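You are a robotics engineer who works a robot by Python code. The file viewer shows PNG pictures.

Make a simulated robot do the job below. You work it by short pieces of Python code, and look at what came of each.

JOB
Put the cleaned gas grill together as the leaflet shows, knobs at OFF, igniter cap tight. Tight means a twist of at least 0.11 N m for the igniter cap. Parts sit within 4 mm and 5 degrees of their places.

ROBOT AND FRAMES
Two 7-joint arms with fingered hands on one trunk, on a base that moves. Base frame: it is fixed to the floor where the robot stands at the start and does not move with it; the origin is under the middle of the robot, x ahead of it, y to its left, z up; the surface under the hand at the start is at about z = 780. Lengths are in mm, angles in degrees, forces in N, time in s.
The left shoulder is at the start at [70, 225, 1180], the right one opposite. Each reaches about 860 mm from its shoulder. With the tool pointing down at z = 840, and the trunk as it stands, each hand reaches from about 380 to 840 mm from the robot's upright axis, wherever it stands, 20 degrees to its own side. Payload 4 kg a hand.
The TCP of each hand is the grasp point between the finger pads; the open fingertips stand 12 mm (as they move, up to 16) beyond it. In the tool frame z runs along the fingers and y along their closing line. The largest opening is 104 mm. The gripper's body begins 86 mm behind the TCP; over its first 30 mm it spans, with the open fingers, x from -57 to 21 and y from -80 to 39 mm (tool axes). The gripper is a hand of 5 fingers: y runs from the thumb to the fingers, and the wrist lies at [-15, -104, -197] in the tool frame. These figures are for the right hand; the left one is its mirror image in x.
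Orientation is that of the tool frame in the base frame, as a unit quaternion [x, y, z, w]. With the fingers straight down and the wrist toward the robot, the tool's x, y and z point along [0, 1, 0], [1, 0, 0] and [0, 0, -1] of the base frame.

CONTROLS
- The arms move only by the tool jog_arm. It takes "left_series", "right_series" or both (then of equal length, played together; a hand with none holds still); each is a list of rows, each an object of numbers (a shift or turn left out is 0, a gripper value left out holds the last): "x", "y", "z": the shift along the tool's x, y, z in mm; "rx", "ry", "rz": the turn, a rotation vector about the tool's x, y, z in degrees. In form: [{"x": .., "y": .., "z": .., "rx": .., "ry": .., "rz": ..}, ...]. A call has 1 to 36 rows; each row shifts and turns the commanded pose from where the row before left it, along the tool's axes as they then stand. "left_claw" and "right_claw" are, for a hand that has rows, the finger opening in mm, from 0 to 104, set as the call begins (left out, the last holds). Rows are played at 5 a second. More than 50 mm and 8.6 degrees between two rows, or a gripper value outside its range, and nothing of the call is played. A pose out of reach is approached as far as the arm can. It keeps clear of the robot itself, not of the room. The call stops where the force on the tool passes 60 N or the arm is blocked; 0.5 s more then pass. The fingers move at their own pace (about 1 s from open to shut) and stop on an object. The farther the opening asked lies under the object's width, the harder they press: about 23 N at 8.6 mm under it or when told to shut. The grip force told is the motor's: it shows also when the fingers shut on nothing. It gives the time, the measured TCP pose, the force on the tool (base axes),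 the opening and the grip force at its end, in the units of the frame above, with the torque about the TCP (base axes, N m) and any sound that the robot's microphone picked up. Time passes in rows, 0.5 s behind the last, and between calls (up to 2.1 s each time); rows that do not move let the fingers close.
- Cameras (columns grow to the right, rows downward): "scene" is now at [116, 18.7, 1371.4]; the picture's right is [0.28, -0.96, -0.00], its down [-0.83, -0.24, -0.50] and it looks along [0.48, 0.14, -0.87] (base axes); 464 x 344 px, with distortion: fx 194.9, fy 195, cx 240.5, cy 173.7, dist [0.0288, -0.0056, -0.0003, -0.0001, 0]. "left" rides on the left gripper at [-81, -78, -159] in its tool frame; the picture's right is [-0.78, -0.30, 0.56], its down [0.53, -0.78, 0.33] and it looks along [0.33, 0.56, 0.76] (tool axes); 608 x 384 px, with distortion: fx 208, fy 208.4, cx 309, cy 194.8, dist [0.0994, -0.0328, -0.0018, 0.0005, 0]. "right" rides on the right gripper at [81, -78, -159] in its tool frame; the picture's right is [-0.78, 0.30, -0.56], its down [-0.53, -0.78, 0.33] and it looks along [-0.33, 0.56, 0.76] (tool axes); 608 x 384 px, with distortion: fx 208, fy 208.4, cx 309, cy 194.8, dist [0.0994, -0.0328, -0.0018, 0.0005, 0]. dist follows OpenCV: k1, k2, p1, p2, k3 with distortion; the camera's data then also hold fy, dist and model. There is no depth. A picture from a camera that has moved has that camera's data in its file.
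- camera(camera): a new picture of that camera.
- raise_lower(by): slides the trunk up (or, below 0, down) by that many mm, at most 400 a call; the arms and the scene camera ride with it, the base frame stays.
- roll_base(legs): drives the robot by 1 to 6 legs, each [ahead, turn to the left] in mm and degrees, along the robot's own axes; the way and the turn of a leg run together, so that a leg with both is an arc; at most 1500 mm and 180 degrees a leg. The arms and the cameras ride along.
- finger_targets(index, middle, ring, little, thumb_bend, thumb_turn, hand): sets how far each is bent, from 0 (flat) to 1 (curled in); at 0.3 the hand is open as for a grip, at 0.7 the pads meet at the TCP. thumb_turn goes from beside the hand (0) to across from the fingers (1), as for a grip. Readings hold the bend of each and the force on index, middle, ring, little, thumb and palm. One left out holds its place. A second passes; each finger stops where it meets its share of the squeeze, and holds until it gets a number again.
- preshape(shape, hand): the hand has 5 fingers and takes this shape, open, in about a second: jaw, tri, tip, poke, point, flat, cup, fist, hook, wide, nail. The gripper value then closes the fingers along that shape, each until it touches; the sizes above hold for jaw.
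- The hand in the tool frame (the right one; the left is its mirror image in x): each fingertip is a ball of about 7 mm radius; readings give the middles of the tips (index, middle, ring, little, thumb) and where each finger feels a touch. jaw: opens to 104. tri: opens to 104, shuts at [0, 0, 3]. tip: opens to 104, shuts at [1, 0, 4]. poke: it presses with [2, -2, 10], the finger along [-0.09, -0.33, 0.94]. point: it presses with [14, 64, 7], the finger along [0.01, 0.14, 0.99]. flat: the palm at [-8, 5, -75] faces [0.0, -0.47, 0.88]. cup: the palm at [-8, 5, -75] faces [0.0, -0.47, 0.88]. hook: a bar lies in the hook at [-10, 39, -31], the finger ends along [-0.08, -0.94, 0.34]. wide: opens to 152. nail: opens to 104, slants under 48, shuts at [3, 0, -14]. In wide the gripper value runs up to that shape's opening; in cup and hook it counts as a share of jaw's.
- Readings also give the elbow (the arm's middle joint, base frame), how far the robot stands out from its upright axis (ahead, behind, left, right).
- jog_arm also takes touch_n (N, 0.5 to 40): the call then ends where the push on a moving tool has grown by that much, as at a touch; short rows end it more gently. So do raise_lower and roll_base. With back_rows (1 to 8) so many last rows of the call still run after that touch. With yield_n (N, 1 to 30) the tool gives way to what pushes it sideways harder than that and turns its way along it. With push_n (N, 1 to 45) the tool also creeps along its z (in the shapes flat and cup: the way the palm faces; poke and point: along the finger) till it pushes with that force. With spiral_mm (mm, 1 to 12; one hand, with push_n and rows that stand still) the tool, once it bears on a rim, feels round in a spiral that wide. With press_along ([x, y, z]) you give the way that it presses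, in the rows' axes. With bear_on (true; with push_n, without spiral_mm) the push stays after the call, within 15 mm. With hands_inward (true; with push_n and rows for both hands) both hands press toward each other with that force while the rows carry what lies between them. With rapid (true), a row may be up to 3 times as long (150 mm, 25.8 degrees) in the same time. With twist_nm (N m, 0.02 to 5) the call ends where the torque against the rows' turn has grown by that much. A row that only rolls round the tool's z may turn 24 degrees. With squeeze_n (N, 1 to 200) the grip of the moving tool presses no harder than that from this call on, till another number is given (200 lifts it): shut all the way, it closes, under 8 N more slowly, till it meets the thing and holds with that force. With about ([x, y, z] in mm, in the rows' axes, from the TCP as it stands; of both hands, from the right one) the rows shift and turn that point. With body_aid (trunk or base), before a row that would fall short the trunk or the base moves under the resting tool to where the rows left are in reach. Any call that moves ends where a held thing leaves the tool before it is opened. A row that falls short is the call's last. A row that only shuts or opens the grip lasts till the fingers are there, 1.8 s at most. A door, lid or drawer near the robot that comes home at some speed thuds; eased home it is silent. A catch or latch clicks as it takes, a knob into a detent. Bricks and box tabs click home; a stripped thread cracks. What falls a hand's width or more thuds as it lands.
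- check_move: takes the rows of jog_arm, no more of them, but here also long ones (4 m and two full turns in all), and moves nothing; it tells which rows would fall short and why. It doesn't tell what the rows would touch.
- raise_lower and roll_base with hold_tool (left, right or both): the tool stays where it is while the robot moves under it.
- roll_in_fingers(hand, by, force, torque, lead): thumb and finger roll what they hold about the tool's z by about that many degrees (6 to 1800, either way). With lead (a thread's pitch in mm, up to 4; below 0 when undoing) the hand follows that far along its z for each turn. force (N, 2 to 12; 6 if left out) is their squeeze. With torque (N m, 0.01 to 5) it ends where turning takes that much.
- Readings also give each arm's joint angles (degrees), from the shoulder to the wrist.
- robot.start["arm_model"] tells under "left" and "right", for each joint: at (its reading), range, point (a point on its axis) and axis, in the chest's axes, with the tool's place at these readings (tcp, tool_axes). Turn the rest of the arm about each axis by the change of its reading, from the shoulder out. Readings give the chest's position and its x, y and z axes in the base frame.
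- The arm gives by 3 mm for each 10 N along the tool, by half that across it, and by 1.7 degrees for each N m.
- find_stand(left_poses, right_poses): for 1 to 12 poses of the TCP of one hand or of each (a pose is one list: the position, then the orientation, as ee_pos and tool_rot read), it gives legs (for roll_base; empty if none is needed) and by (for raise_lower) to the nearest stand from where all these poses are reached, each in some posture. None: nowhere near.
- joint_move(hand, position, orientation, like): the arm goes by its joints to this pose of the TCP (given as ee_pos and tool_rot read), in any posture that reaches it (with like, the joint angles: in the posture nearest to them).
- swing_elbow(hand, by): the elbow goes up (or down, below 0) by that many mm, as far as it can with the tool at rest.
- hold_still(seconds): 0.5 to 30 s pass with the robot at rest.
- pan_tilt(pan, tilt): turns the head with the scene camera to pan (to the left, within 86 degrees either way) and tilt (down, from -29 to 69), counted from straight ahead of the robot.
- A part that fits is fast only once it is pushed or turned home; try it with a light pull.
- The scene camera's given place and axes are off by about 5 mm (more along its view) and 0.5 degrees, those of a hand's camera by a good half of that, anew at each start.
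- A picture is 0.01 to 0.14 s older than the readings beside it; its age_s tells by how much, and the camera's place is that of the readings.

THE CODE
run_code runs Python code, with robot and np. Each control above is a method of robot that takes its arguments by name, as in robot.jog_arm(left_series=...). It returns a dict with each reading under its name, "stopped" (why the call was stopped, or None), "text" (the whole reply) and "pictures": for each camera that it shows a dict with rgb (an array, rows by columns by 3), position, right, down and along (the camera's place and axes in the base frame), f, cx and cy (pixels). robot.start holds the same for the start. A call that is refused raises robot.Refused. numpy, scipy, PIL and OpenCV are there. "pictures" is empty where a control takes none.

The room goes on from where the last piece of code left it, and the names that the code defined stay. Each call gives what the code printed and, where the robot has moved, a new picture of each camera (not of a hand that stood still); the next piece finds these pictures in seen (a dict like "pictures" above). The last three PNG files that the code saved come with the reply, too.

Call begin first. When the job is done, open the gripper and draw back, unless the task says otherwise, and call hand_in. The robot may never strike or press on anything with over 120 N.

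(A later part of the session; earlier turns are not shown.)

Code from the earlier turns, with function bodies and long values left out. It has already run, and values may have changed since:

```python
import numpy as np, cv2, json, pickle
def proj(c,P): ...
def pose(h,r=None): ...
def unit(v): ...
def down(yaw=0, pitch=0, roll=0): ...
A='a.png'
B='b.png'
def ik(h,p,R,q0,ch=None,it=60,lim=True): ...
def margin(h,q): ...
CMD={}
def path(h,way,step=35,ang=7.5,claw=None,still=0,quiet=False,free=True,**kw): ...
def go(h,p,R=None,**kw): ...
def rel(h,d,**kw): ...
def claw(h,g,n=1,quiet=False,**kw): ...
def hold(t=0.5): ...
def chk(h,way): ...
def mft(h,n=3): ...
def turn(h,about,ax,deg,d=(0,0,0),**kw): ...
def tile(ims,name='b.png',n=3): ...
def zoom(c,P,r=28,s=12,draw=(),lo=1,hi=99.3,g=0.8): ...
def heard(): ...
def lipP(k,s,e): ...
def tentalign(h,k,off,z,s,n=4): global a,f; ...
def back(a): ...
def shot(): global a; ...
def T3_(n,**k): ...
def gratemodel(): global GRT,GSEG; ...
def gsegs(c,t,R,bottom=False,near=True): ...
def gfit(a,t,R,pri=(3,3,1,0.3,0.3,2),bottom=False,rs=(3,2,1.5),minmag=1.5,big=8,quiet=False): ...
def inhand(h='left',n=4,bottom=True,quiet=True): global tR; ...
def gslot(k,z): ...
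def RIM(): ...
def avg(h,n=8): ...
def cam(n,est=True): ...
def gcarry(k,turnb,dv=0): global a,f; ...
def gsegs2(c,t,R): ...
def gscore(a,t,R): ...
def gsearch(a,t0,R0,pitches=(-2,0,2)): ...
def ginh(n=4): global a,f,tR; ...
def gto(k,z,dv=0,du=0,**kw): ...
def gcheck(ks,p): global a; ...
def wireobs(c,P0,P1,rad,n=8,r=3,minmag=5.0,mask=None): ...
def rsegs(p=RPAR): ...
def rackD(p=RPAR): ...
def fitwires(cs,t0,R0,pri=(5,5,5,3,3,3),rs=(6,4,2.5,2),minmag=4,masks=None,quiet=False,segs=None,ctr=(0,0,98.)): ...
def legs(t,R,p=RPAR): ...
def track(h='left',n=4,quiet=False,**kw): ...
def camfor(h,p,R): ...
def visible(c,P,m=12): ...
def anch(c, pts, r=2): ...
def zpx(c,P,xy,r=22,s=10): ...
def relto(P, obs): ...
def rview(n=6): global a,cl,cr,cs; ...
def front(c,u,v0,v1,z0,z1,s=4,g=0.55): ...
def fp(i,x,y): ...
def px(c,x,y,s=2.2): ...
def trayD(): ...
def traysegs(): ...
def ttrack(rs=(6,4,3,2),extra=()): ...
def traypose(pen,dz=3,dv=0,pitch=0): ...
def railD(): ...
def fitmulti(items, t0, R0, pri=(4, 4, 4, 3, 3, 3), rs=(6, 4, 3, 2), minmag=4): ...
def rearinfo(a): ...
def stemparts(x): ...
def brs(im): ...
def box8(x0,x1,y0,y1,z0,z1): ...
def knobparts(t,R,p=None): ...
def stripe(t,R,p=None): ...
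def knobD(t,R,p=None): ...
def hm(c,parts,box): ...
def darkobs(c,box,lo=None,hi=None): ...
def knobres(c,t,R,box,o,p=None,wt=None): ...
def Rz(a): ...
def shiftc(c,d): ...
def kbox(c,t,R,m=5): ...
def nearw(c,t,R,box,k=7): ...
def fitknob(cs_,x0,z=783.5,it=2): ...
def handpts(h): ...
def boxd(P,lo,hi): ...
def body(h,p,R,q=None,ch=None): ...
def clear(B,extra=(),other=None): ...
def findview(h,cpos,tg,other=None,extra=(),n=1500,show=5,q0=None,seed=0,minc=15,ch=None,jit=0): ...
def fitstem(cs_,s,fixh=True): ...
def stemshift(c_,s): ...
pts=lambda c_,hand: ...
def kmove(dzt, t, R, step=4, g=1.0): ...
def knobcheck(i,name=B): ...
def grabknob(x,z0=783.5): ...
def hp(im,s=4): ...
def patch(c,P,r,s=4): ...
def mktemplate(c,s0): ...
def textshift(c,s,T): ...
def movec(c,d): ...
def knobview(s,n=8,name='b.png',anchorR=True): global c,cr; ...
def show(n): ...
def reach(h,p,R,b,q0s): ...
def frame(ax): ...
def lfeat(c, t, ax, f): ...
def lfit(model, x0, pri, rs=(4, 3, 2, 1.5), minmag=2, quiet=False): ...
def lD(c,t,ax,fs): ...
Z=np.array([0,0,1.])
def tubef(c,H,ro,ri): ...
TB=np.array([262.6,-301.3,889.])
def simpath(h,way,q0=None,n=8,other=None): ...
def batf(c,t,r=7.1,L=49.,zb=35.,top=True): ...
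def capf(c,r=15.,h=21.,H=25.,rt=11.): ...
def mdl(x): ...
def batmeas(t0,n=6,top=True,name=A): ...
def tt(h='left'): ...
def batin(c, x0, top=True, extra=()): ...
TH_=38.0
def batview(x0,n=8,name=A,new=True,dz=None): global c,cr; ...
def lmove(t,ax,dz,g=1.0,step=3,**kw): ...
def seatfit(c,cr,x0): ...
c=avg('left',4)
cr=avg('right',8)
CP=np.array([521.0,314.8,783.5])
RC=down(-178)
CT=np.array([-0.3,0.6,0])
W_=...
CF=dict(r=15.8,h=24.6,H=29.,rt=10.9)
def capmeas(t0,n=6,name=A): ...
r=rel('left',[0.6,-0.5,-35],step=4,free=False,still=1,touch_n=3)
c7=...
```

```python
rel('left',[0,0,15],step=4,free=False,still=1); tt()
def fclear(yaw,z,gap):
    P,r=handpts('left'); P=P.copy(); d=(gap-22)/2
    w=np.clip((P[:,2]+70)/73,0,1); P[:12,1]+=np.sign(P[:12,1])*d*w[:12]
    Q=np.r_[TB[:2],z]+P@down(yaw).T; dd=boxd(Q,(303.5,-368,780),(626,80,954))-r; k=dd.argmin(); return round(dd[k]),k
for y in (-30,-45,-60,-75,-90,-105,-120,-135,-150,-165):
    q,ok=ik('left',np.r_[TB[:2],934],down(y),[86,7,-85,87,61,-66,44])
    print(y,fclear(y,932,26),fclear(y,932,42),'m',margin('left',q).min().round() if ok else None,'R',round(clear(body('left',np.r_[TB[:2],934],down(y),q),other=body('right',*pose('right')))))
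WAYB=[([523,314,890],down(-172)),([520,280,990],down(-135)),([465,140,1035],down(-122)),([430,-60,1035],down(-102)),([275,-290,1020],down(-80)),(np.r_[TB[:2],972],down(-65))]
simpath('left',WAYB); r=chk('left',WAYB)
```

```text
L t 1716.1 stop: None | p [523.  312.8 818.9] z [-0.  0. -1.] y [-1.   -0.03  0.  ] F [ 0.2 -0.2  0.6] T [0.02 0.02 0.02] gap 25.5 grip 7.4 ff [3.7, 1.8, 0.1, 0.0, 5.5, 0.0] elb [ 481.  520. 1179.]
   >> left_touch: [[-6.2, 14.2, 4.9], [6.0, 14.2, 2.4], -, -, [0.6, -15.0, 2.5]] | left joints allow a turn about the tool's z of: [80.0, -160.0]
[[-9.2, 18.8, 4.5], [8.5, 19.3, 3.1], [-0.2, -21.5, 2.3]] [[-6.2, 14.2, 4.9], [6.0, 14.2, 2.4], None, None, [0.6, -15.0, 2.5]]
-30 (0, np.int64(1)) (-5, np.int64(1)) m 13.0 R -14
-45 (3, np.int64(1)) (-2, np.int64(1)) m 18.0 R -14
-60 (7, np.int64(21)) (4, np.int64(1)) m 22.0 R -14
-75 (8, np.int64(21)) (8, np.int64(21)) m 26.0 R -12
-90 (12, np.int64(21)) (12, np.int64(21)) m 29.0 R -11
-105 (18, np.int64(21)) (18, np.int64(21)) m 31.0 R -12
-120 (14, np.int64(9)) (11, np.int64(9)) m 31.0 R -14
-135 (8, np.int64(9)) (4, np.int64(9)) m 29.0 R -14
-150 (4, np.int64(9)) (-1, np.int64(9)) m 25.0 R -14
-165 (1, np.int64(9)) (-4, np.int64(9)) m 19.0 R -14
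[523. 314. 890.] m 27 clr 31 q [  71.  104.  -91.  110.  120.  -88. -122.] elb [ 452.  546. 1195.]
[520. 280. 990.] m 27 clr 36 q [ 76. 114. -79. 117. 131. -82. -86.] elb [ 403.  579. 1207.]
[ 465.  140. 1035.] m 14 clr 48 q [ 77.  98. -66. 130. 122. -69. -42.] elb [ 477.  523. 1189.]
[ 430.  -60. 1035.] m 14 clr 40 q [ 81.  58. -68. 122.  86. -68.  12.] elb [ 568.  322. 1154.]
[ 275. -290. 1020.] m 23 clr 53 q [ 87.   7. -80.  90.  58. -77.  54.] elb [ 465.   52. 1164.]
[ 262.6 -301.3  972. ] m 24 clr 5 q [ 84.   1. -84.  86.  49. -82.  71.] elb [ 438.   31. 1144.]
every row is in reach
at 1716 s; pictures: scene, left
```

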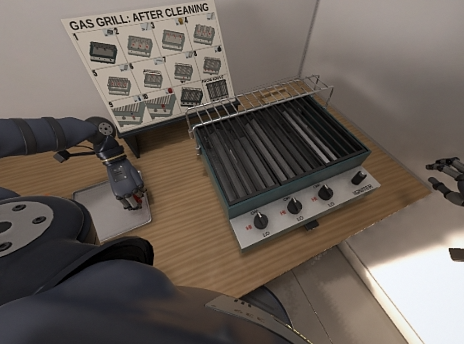

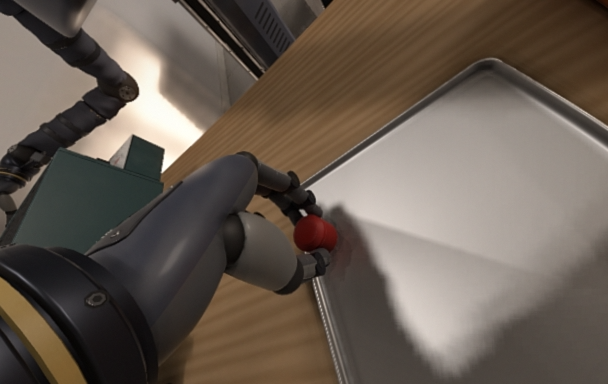

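```python
RS=down(-65)
WAYB[-1]=(np.r_[TB[:2],972],RS)
path('left',WAYB[:-1],step=24,ang=5); tt()
go('left',*WAYB[-1],step=10,still=1); tt()
def capview2(x0,n=8,name=A,new=True,pri=(.7,.7,.7,2,2,3,3,3,3)):
    global c,cr
    if new: hold(.5); c=avg('left',n); cr=avg('right',n)
    p,R=c['tool']
    def T(x):
        ax=R@unit([np.tan(np.radians(x[3])),np.tan(np.radians(x[4])),-1]); return p+R@x[:3]-17*ax,ax
    t0,_=T(x0); hi=min(TH_-4,t0[2]-TB[2]-4)
    fL=[('sil',15.8,3,21,1,5),('arc',15.8,0,-25,75,14),('arc',15.8,24.6,-60,70,14),('arc',10.9,29,-70,70,10),('arc',15.8,24.6,190,260,8)]
    fR=[('sil',15.8,1.5,6,1,4),('sil',15.8,1.5,6,-1,4),('arc',15.8,0,-60,60,14),('arc',10.9,29,-50,50,8)]
    tL=[('sil',11.6,3,12,1,4),('sil',11.6,3,12,-1,4),('arc',11.6,0,-75,75,14)]
    tR=[('sil',11.6,4,hi,1,10),('sil',11.6,4,hi,-1,10),('arc',11.6,0,-60,60,8)]+([('arc',11.6,TH_,-55,55,8)] if t0[2]>TB[2]+TH_+3 else [])
    def m(x):
        a,b=shiftc(c,x[5:7]),shiftc(cr,x[7:9]); return [(a,*T(x),fL,1),(b,*T(x),fR,.8),(a,TB,Z,tL,1),(b,TB,Z,tR,.8)]
    x=lfit(m,x0,pri,rs=(2.5,2,1.5)); t,ax=T(x); M=m(x)
    print('bottom - tube top',(t-TB-[0,0,TH_]).round(2),'tilt u,v',np.degrees(ax[:2]).round(1))
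    tile([zoom(M[0][0],t+ax*0,42,7),zoom(M[1][0],t+[0,0,-3],70,4.2),zoom(M[0][0],t+ax*0,42,7,lD(*M[0][:4])+lD(*M[2][:4])),zoom(M[1][0],t+[0,0,-3],70,4.2,lD(*M[1][:4])+lD(*M[3][:4]))],name,2)
    return x,t,ax
xc2,t,ax=capview2([-.1,-.3,2,0,0,0,0,1.2,-1])
```

```text
L t 1724.9 stop: None | p [ 273.5 -291.3 1021.7] z [ 0.01 -0.   -1.  ] y [ 0.17 -0.99  0.  ] F [-1.3  0.2  0.1] T [ 0.    0.01 -0.02] gap 25.5 grip 6.5 ff [3.9, 2.4, 0.0, 0.0, 5.8, 0.0] elb [ 463.   54. 1183.]
   >> left_touch: [[-6.4, 14.1, 4.3], [7.5, 13.6, 3.6], -, -, [1.2, -15.6, 3.1]] | left joints allow a turn about the tool's z of: [110.0, -80.0]
[[-9.4, 17.8, 4.1], [8.5, 19.3, 3.1], [-0.5, -21.2, 3.1]] [[-6.4, 14.1, 4.3], [7.5, 13.6, 3.6], None, None, [1.2, -15.6, 3.1]]
L t 1727.0 stop: None | p [ 264.2 -300.   971.7] z [-0.  0. -1.] y [ 0.42 -0.91 -0.  ] F [-0.7 -0.8  0.1] T [ 0.02 -0.01  0.02] gap 25.5 grip 7.3 ff [3.9, 2.6, 0.0, 0.0, 5.8, 0.1] elb [ 439.   29. 1161.]
   >> left_touch: [[-5.9, 14.1, 4.1], [7.5, 14.0, 2.8], -, -, [0.8, -14.4, 2.5]] | left joints allow a turn about the tool's z of: [120.0, -60.0]
[[-9.4, 17.8, 4.1], [8.5, 19.3, 3.1], [-0.5, -21.2, 3.1]] [[-5.9, 14.1, 4.1], [7.5, 14.0, 2.8], None, None, [0.8, -14.4, 2.5]]
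lfit [-0.37 -1.31  1.14 -2.08 -0.05 -0.1  -0.05  0.8   0.08] n [48, 30, 22, 36] med 0.24
bottom - tube top [ 0.82  2.08 26.89] tilt u,v [-2.  -0.8]
at 1728 s; pictures: scene, left, a.png
```

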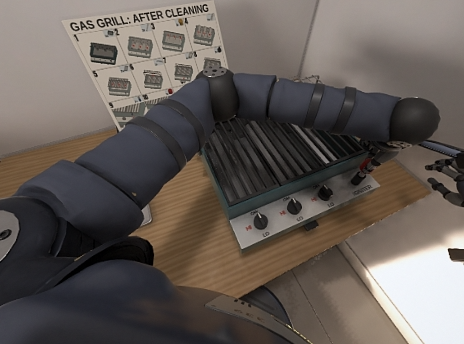

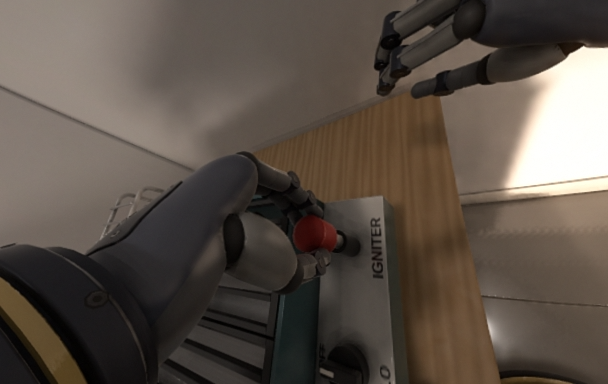

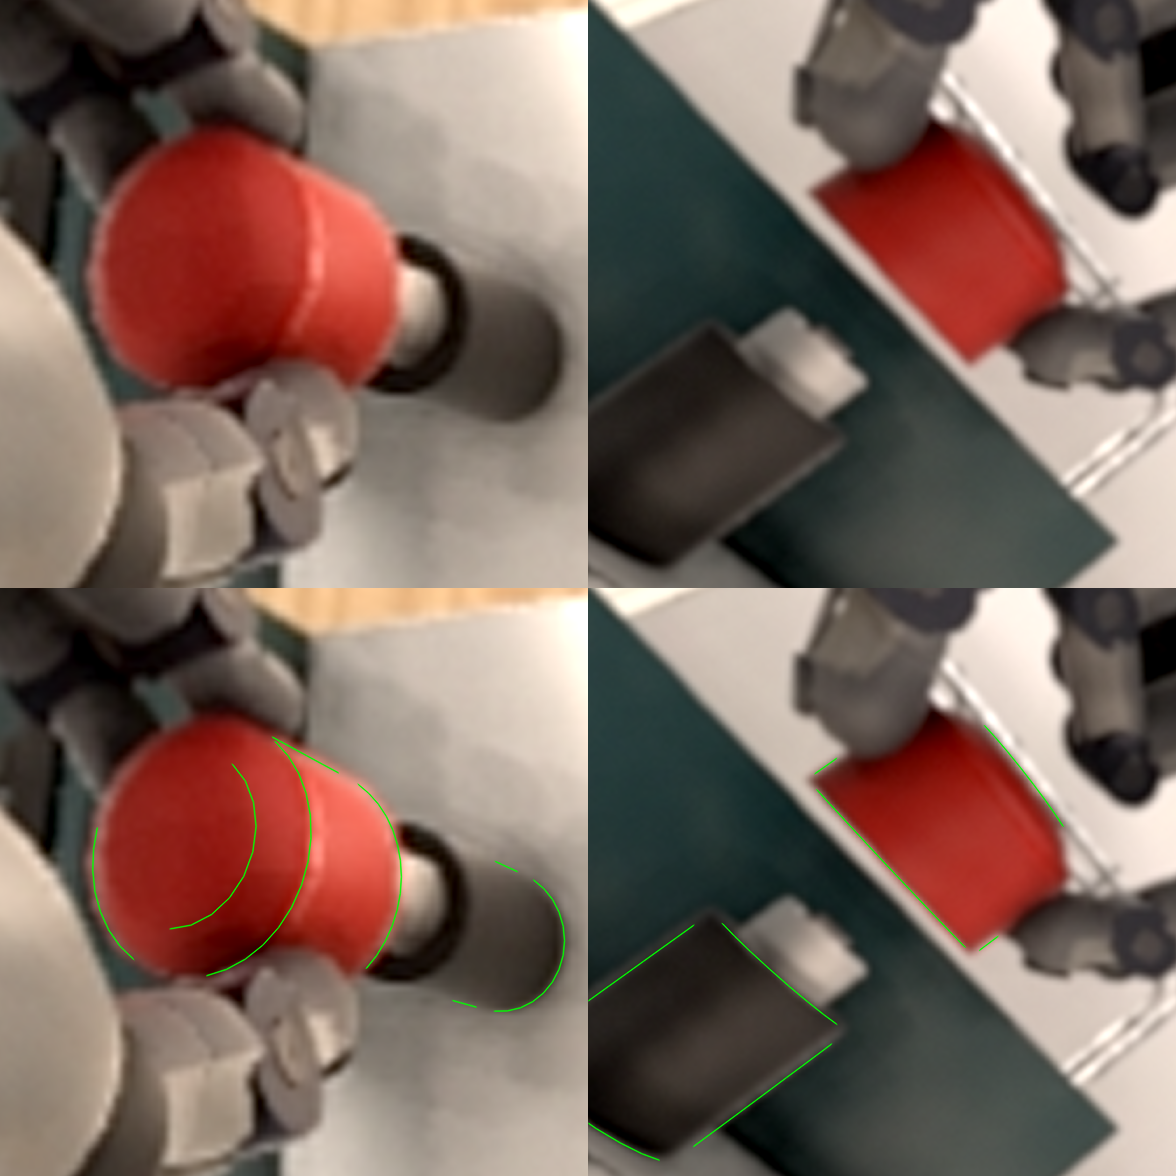

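```python
def capin(c,x0):
    p,R=c['tool']
    def T(x):
        ax=R@unit([np.tan(np.radians(x[3])),np.tan(np.radians(x[4])),-1]); return p+R@x[:3]-17*ax,ax
    fL=[('sil',15.8,3,21,1,5),('arc',15.8,0,-25,75,14),('arc',15.8,24.6,80,130,8),('arc',15.8,24.6,190,290,12)]
    m=lambda x:[(c,*T(x),fL,1)]
    x=lfit(m,x0,[1,1,.1,5,5],rs=(2.5,2,1.5)); return x,lD(*m(x)[0][:4])
x7,D7=capin(c7,[-.1,-.3,2,0,0]); x8,D8=capin(c,[-.1,-.3,2,0,0])
uv=proj(c,c['tool'][0])
def rr(c): 
    w=c['f32']; return dict(c,f32=np.repeat((np.clip((w[...,0]-w[...,1])/(w[...,0]+10),0,1)*255)[...,None],3,2))
tile([zoom(c7,uv,30,9,D7),zoom(c,uv,30,9,D8),np.dstack([zoom(rr(c7),uv,30,9)[...,0],zoom(rr(c),uv,30,9)[...,0],zoom(rr(c),uv,30,9)[...,0]])],A,3)
```

```text
lfit [ 0.15 -0.02  1.99  0.21  2.57] n [39] med 0.05
lfit [ 0.59 -0.31  1.97  1.36  1.66] n [39] med 0.27
at 1728 s; pictures: a.png
```

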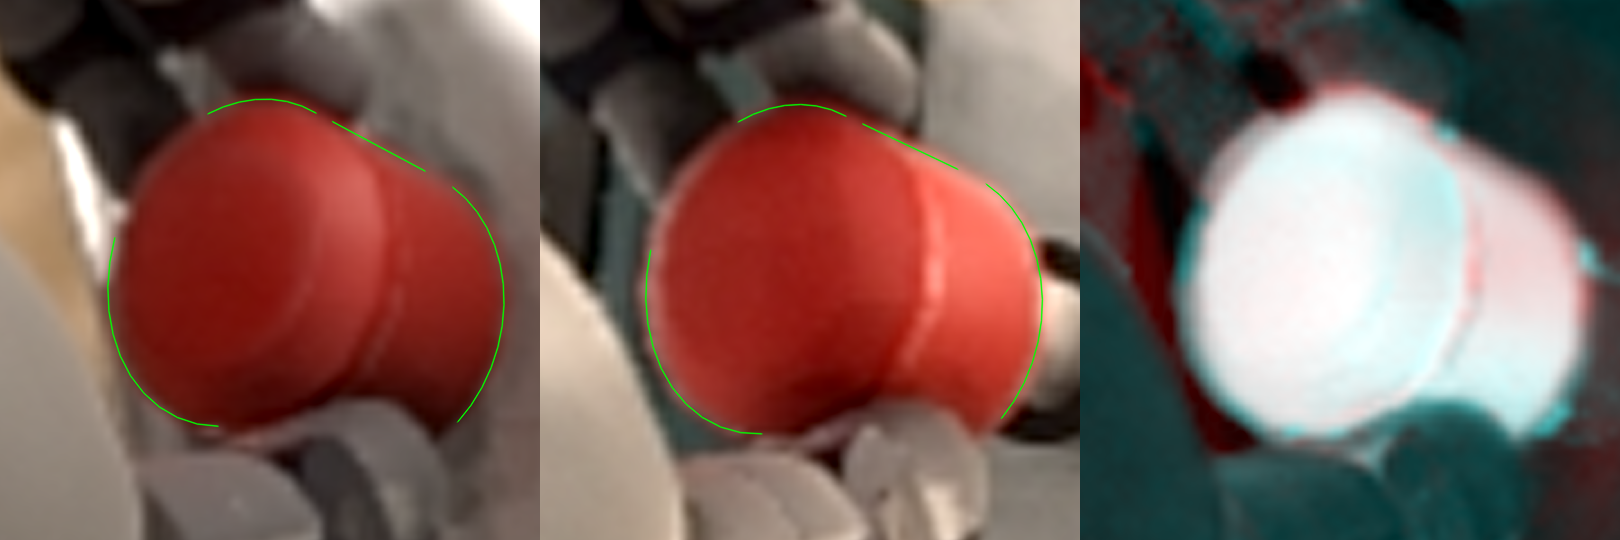

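```python
PRI=(.4,.4,.5,.25,.25,3,3,3,3)
xc2,t,ax=capview2([0.1,-.6,1.7,0,0,0,0,.8,0],new=False,pri=PRI)
lmove(t,ax,15,g=0,step=3,touch_n=2)
xc2,t,ax=capview2(np.r_[0.1,-.6,1.7,0,0,xc2[5:]],pri=PRI,name=B)
lmove(t,ax,4,g=0,step=1.5,touch_n=2)
xc2,t,ax=capview2(np.r_[0.1,-.6,1.7,0,0,xc2[5:]],pri=PRI)
```

```text
lfit [-0.31 -1.32  1.35 -1.08  0.04 -0.07 -0.05  0.81  0.06] n [48, 30, 22, 36] med 0.24
bottom - tube top [ 0.59  2.01 26.66] tilt u,v [-1.1 -0.4]
L t 1728.7 stop: None | p [ 262.6 -303.8  960.6] z [-0.  0. -1.] y [ 0.42 -0.91 -0.  ] F [ 0.2  0.9 -0.3] T [ 0.02  0.01 -0.01] gap 25.6 grip 6.9 ff [4.1, 2.2, 0.0, 0.0, 5.7, 0.1] elb [ 437.   31. 1153.]
   >> left_touch: [[-5.7, 13.8, 4.2], [6.7, 14.4, 3.5], -, -, [0.8, -15.5, 2.9]] | left joints allow a turn about the tool's z of: [120.0, -60.0]
lfit [ 0.11 -0.94  1.93 -0.54  0.07  0.28  0.09  0.82 -0.05] n [48, 30, 22, 35] med 0.21
bottom - tube top [-0.55 -0.67 14.7 ] tilt u,v [-0.5 -0.2]
L t 1731.4 stop: None | p [ 264.4 -302.6  949.4] z [-0.  0. -1.] y [ 0.42 -0.91 -0.  ] F [ 0.4  0.3 -0.7] T [ 0.01 -0.01  0.01] gap 25.2 grip 7.5 ff [4.2, 3.2, 0.0, 0.0, 6.2, 0.0] elb [ 436.   33. 1151.]
   >> left_touch: [[-5.8, 13.9, 3.5], [6.2, 14.3, 2.8], -, -, [0.0, -16.1, 3.5]] | left joints allow a turn about the tool's z of: [120.0, -60.0]
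lfit [-0.05 -0.55  2.48 -0.14  0.05 -0.05  0.53  0.66 -0.16] n [49, 30, 22, 35] med 0.2
bottom - tube top [ 1.06 -0.69  3.15] tilt u,v [-0.2 -0.2]
at 1732 s; pictures: scene, left, b.png, a.png
```

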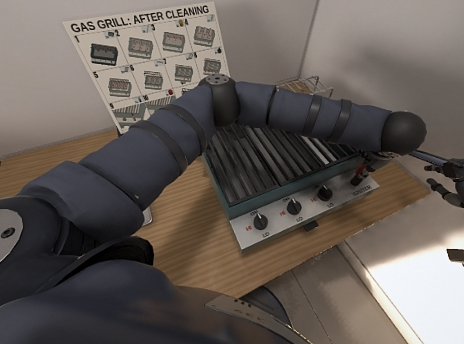

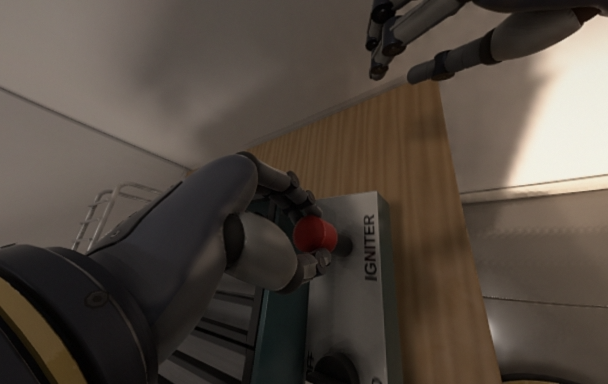

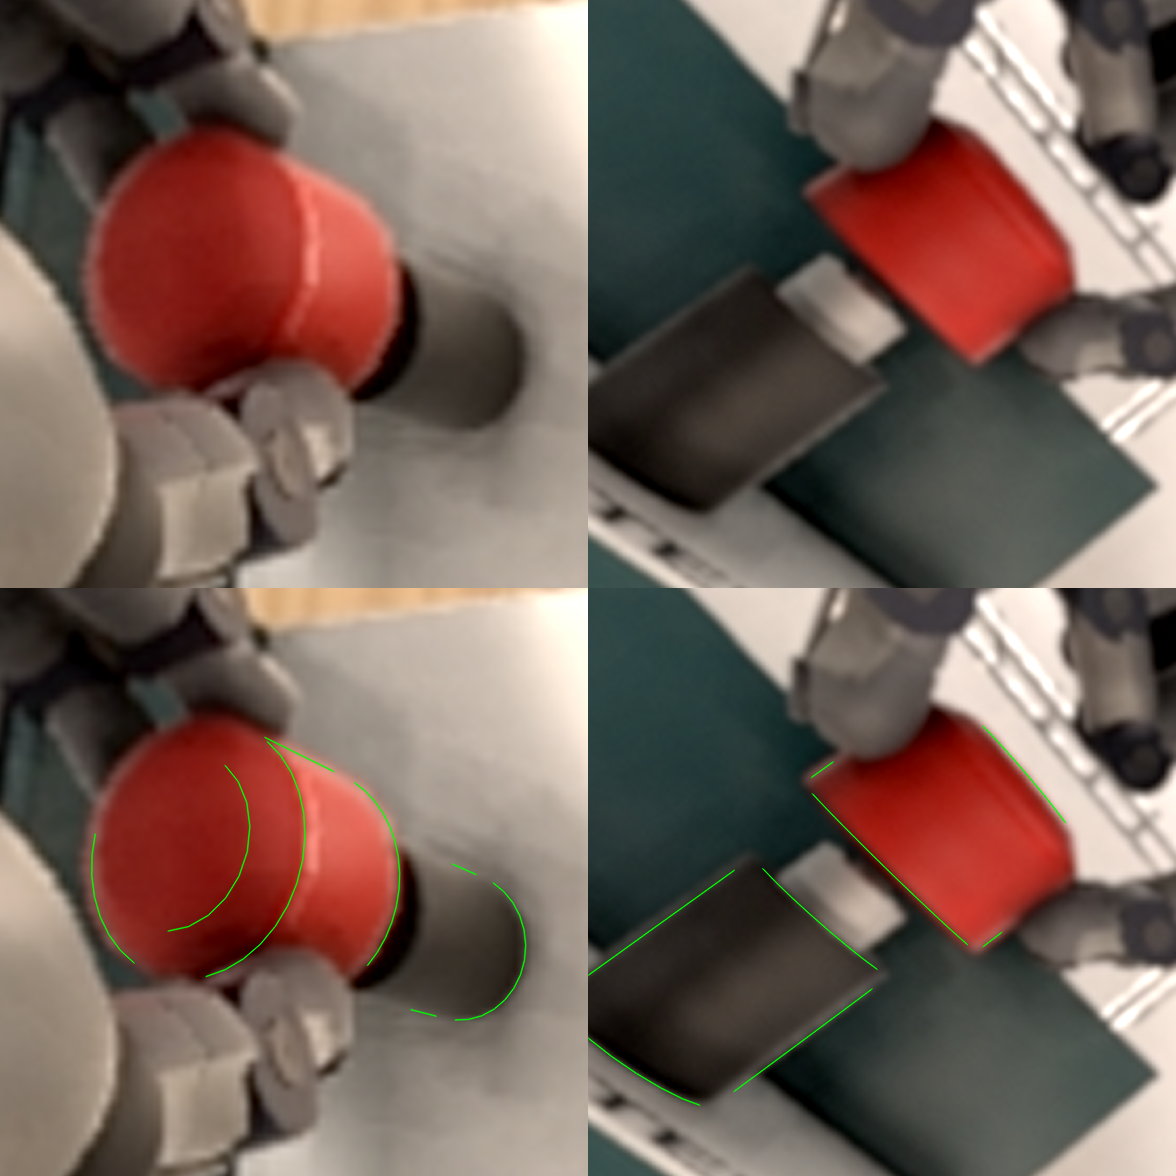

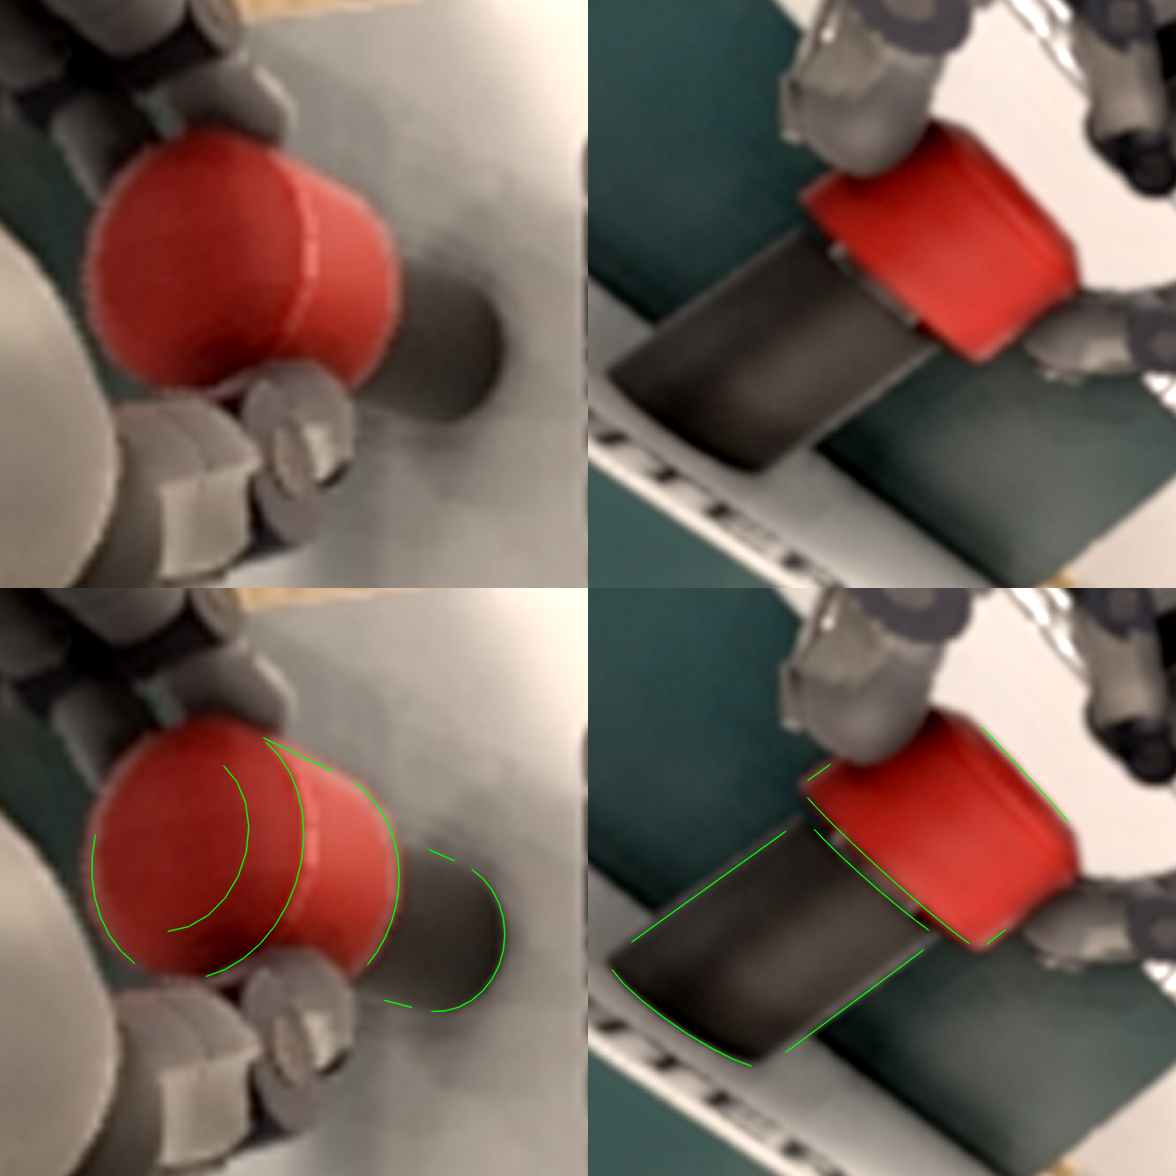

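```python
rel('left',[-1.1,0.7,-1],step=1,free=False,quiet=True,touch_n=2.5)
r=rel('left',[0,0,-16],step=1.2,free=False,touch_n=2.5); print(heard()); mft('left',2); tt()
xc2,t,ax=capview2(np.r_[0.1,-.6,1.7,0,0,xc2[5:]],pri=(.4,.4,1,1,1,3,3,3,3))
```

```text
L t 1735.2 stop: stopped in row 9 (left hand): the force on the tool changed by as much as was asked; the commanded pose now lies on the row's line, as far along as the tool got | p [ 261.6 -303.3  941.4] z [-0.  0. -1.] y [ 0.42 -0.91 -0.  ] F [-1.5 -0.4  0.9] T [ 0.02 -0.04  0.01] gap 25.4 grip 7.2 ff [2.8, 2.5, 0.1, 0.0, 6.2, 0.1] elb [ 438.   31. 1147.]
   >> left_touch: [[-4.8, 12.6, 4.0], [8.2, 13.5, 2.6], -, -, [0.7, -15.9, 2.5]] | left joints allow a turn about the tool's z of: [120.0, -60.0] | stopped in row 9 (left hand): the force on the tool changed by as much as was asked; the commanded pose now lies on the row's line, as far along as the tool got
[]
  F [-1.78  1.8   0.47] T [0.   0.01 0.01] p [ 261.8 -303.4  941.4] cmd [ 261.6 -303.3  941.4]
[[-8.0, 17.6, 4.0], [9.4, 18.0, 2.9], [0.5, -21.5, 3.1]] [[-4.6, 13.8, 4.2], [7.9, 13.7, 3.3], None, None, [0.2, -16.2, 3.0]]
lfit [ 1.24 -1.64  2.4   0.52  0.13  0.39 -0.3   1.66  0.01] n [48, 30, 22, 28] med 0.2
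bottom - tube top [-0.82  0.44 -4.4 ] tilt u,v [0.5 0.1]
at 1737 s; pictures: scene, left, a.png
```

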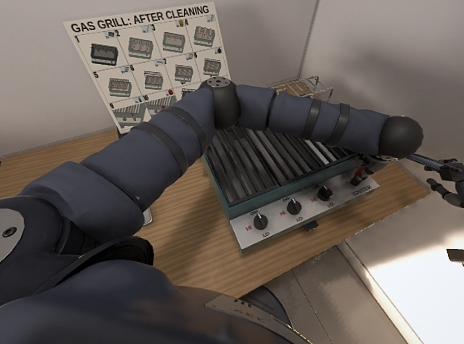

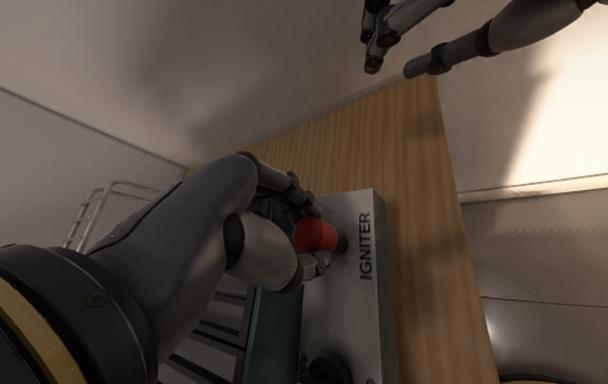

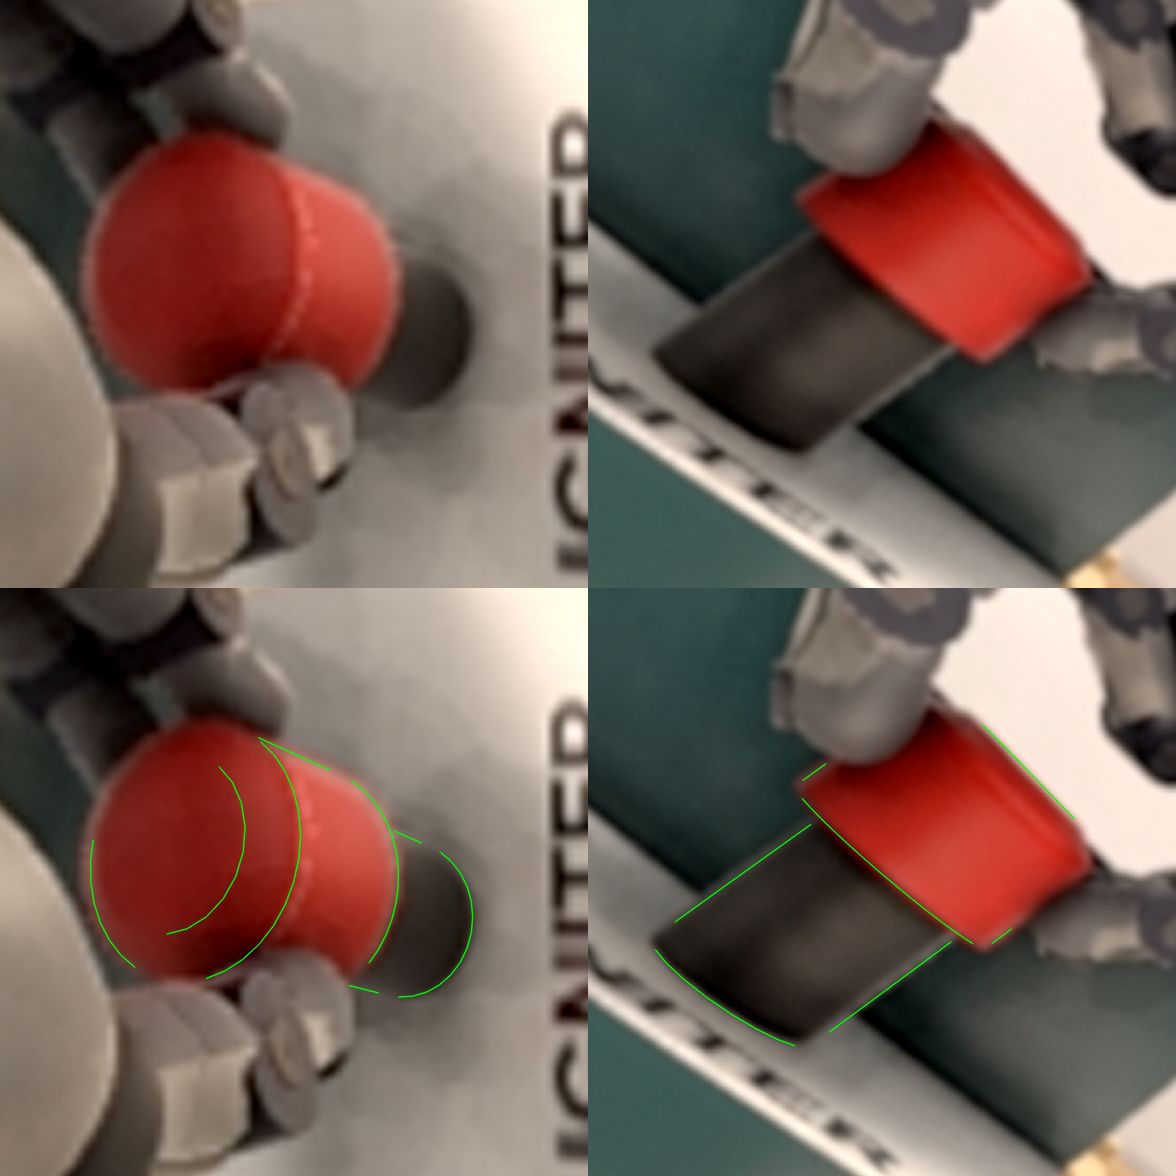

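```python
rel('left',[0,1.3,0],step=1,free=False,quiet=True,still=1); mft('left',2); tt()
r=rel('left',[0,0,-10],step=1.0,free=False,touch_n=3); print(heard()); mft('left',2); tt()
xc2,t,ax=capview2(np.r_[xc2[:3],0,0,xc2[5:]],pri=(.6,.6,1,1,1,3,3,3,3))
```

```text
F [-1.14 -1.29  0.33] T [-0.02  0.01  0.03] p [ 262.4 -301.5  942.1] cmd [ 261.6 -302.   941.4]
[[-9.0, 17.7, 3.6], [9.2, 19.3, 2.7], [-0.4, -20.3, 3.2]] [[-6.2, 13.8, 3.6], [7.3, 13.9, 3.1], None, None, [0.3, -15.4, 2.7]]
L t 1739.8 stop: stopped in row 4 (left hand): the force on the tool changed by as much as was asked; the commanded pose now lies on the row's line, as far along as the tool got | p [ 262.6 -301.5  941.9] z [ 0.  0. -1.] y [ 0.42 -0.91  0.  ] F [-3.  -1.9  1.4] T [ 0.01  0.03 -0.01] gap 25.0 grip 6.8 ff [3.1, 3.3, 0.0, 0.0, 6.5, 0.0] elb [ 438.   30. 1144.]
   >> left_touch: [[-5.6, 14.1, 4.2], [6.8, 14.2, 2.5], -, -, [0.8, -15.5, 2.9]] | left joints allow a turn about the tool's z of: [120.0, -60.0] | stopped in row 4 (left hand): the force on the tool changed by as much as was asked; the commanded pose now lies on the row's line, as far along as the tool got
[]
  F [-2.53 -1.59  1.01] T [-0.03  0.03  0.04] p [ 262.6 -301.5  941.9] cmd [ 262.6 -301.5  941.9]
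[[-9.0, 17.7, 3.6], [9.2, 19.3, 2.7], [-0.4, -20.3, 3.2]] [[-6.4, 13.3, 4.1], [6.9, 13.5, 3.5], None, None, [1.0, -15.6, 3.6]]
lfit [ 0.74 -1.13  2.31  0.62  0.06  0.17 -0.7   1.64  0.32] n [47, 30, 22, 28] med 0.2
bottom - tube top [-0.63  0.59 -4.4 ] tilt u,v [0.6 0.4]
at 1741 s; pictures: scene, a.png
```

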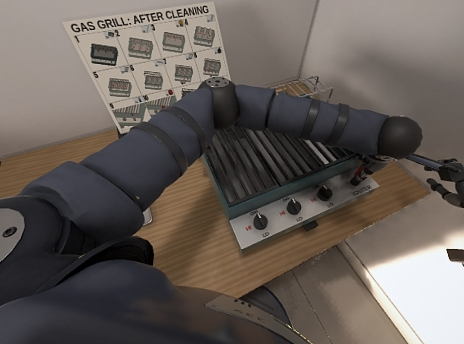

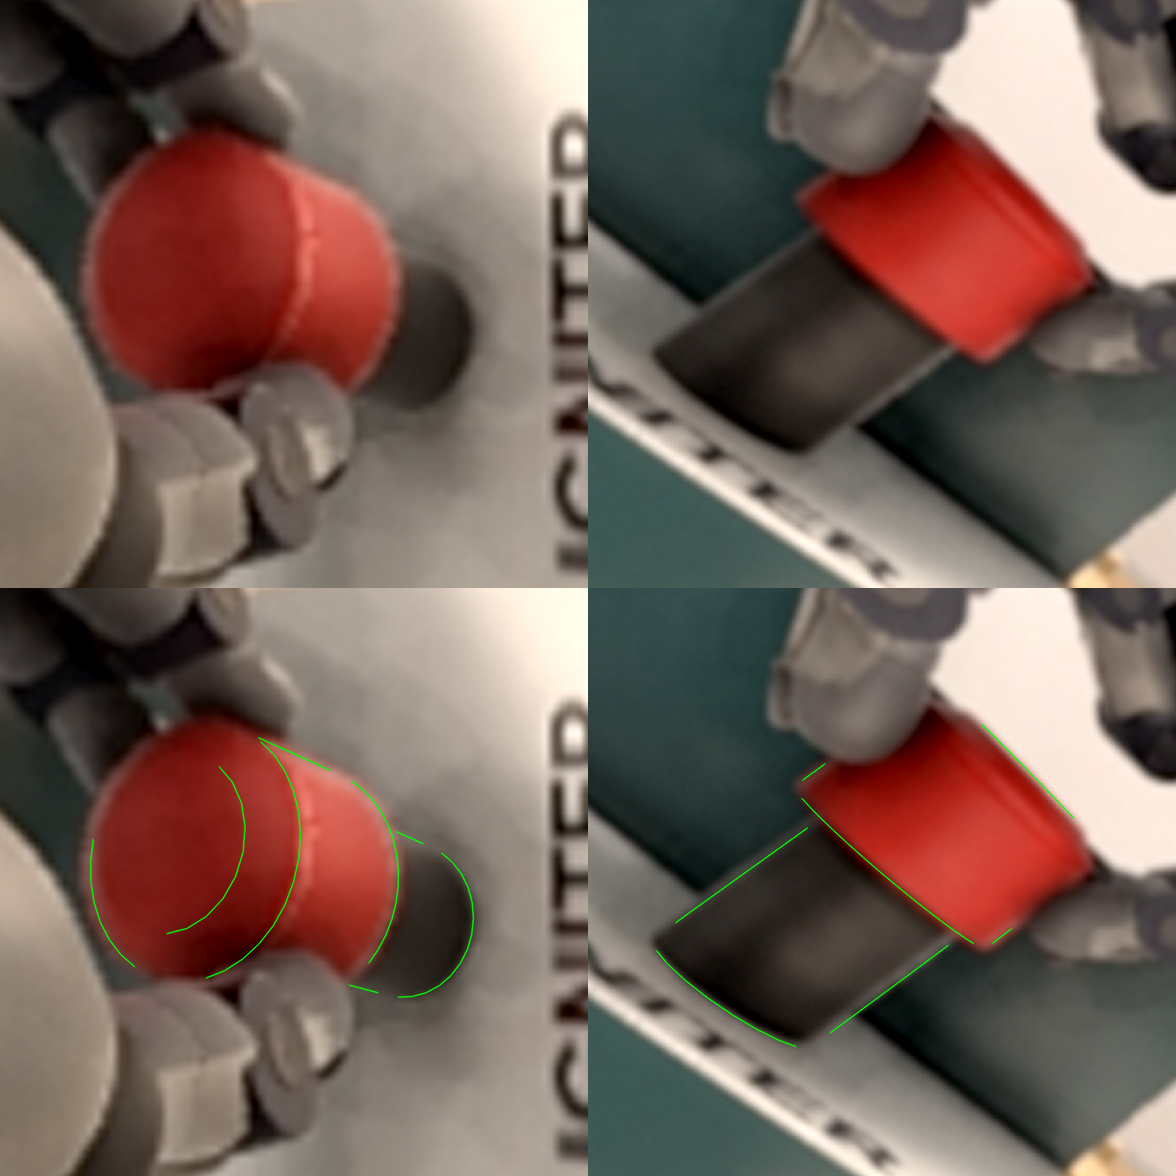

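```python
rel('left',[-0.8,-0.6,0],step=1,free=False,quiet=True,still=1); mft('left',2)
def stroke(deg,ang=5,off=(0.4,-0.7),dz=0,**kw):
    p,Q=CMD['left']; about=p+Q@np.r_[off,0]
    r=turn('left',about,[0,0,1],-deg,d=(0,0,dz),ang=ang,step=5,free=False,**kw); print('yaw',round(np.degrees(np.arctan2(*pose('left')[1][1::-1,1])),1),heard()); return r
r=stroke(65,push_n=3,twist_nm=0.1); print(r['text'][:600]); mft('left',3); tt()
xc2,t,ax=capview2(np.r_[xc2[:3],0,0,xc2[5:]],pri=(.6,.6,1,1,1,3,3,3,3))
```

```text
F [-0.57 -0.35  0.82] T [ 0.01 -0.    0.03] p [ 262.3 -301.8  942. ] cmd [ 261.8 -302.1  941.9]
L t 1745.8 stop: None | p [ 261.2 -301.8  940.6] z [ 0.   -0.01 -1.  ] y [-0.64 -0.77  0.  ] F [-0.1  0.9  3.1] T [-0.01 -0.01 -0.01] gap 25.0 grip 7.1 ff [2.5, 3.4, 0.1, 0.1, 6.7, 0.0] elb [ 462.   57. 1123.]
   >> left_touch: [[-5.7, 12.6, 4.4], [7.1, 13.0, 3.1], -, -, [0.7, -15.4, 2.8]] | left joints allow a turn about the tool's z of: [50.0, -120.0]
yaw -129.8 []
t: 1745.8
left_ee_pos: [322.0, -235.9, 940.6]
left_tool_rot: [0.973, -0.233, 0.003, 0.003]
left_ft_force: [-0.3, 0.9, 3.1]
left_wrist_torque: [-0.01, -0.01, -0.01]
left_finger_gap: 25.0
left_grip_force: 7.1
left_shape: tri
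left_bend: [0.62, 0.62, 1.0, 1.0, 0.6, 1.0]
left_finger forces: [2.5, 3.4, 0.1, 0.1, 6.7, 0.0]
left_fingertips: [[-8.8, 17.1, 3.2], [9.2, 19.3, 2.7], [26.2, -5.2, -65.7], [37.4, -5.1, -70.0], [-0.4, -20.3, 3.2]]
left_touch: [[-5.7, 12.6, 4.4], [7.1, 13.0, 3.1], -, -, [0.7, -15.4, 2.8]]
left_joint angles: [79.4, 6.4, -82.0, 74.2, 86.9, -57.4, -15.4]
left_elbow: [437.7, 158.6,
  F [0.34 0.5  3.18] T [ 0.04 -0.01 -0.01] p [ 261.2 -301.8  940.6] cmd [ 261.2 -301.8  940.6]
[[-8.8, 17.1, 3.2], [9.2, 19.3, 2.7], [-0.4, -20.3, 3.2]] [[-6.1, 13.5, 3.8], [7.1, 13.2, 3.3], None, None, [-0.2, -15.2, 3.2]]
lfit [ 1.28 -1.39  1.86  1.11  0.52 -0.36 -0.43  1.36  0.33] n [49, 30, 22, 28] med 0.2
bottom - tube top [ 0.38  0.83 -4.95] tilt u,v [ 0.4 -0.7]
at 1748 s; pictures: scene, left, a.png
```

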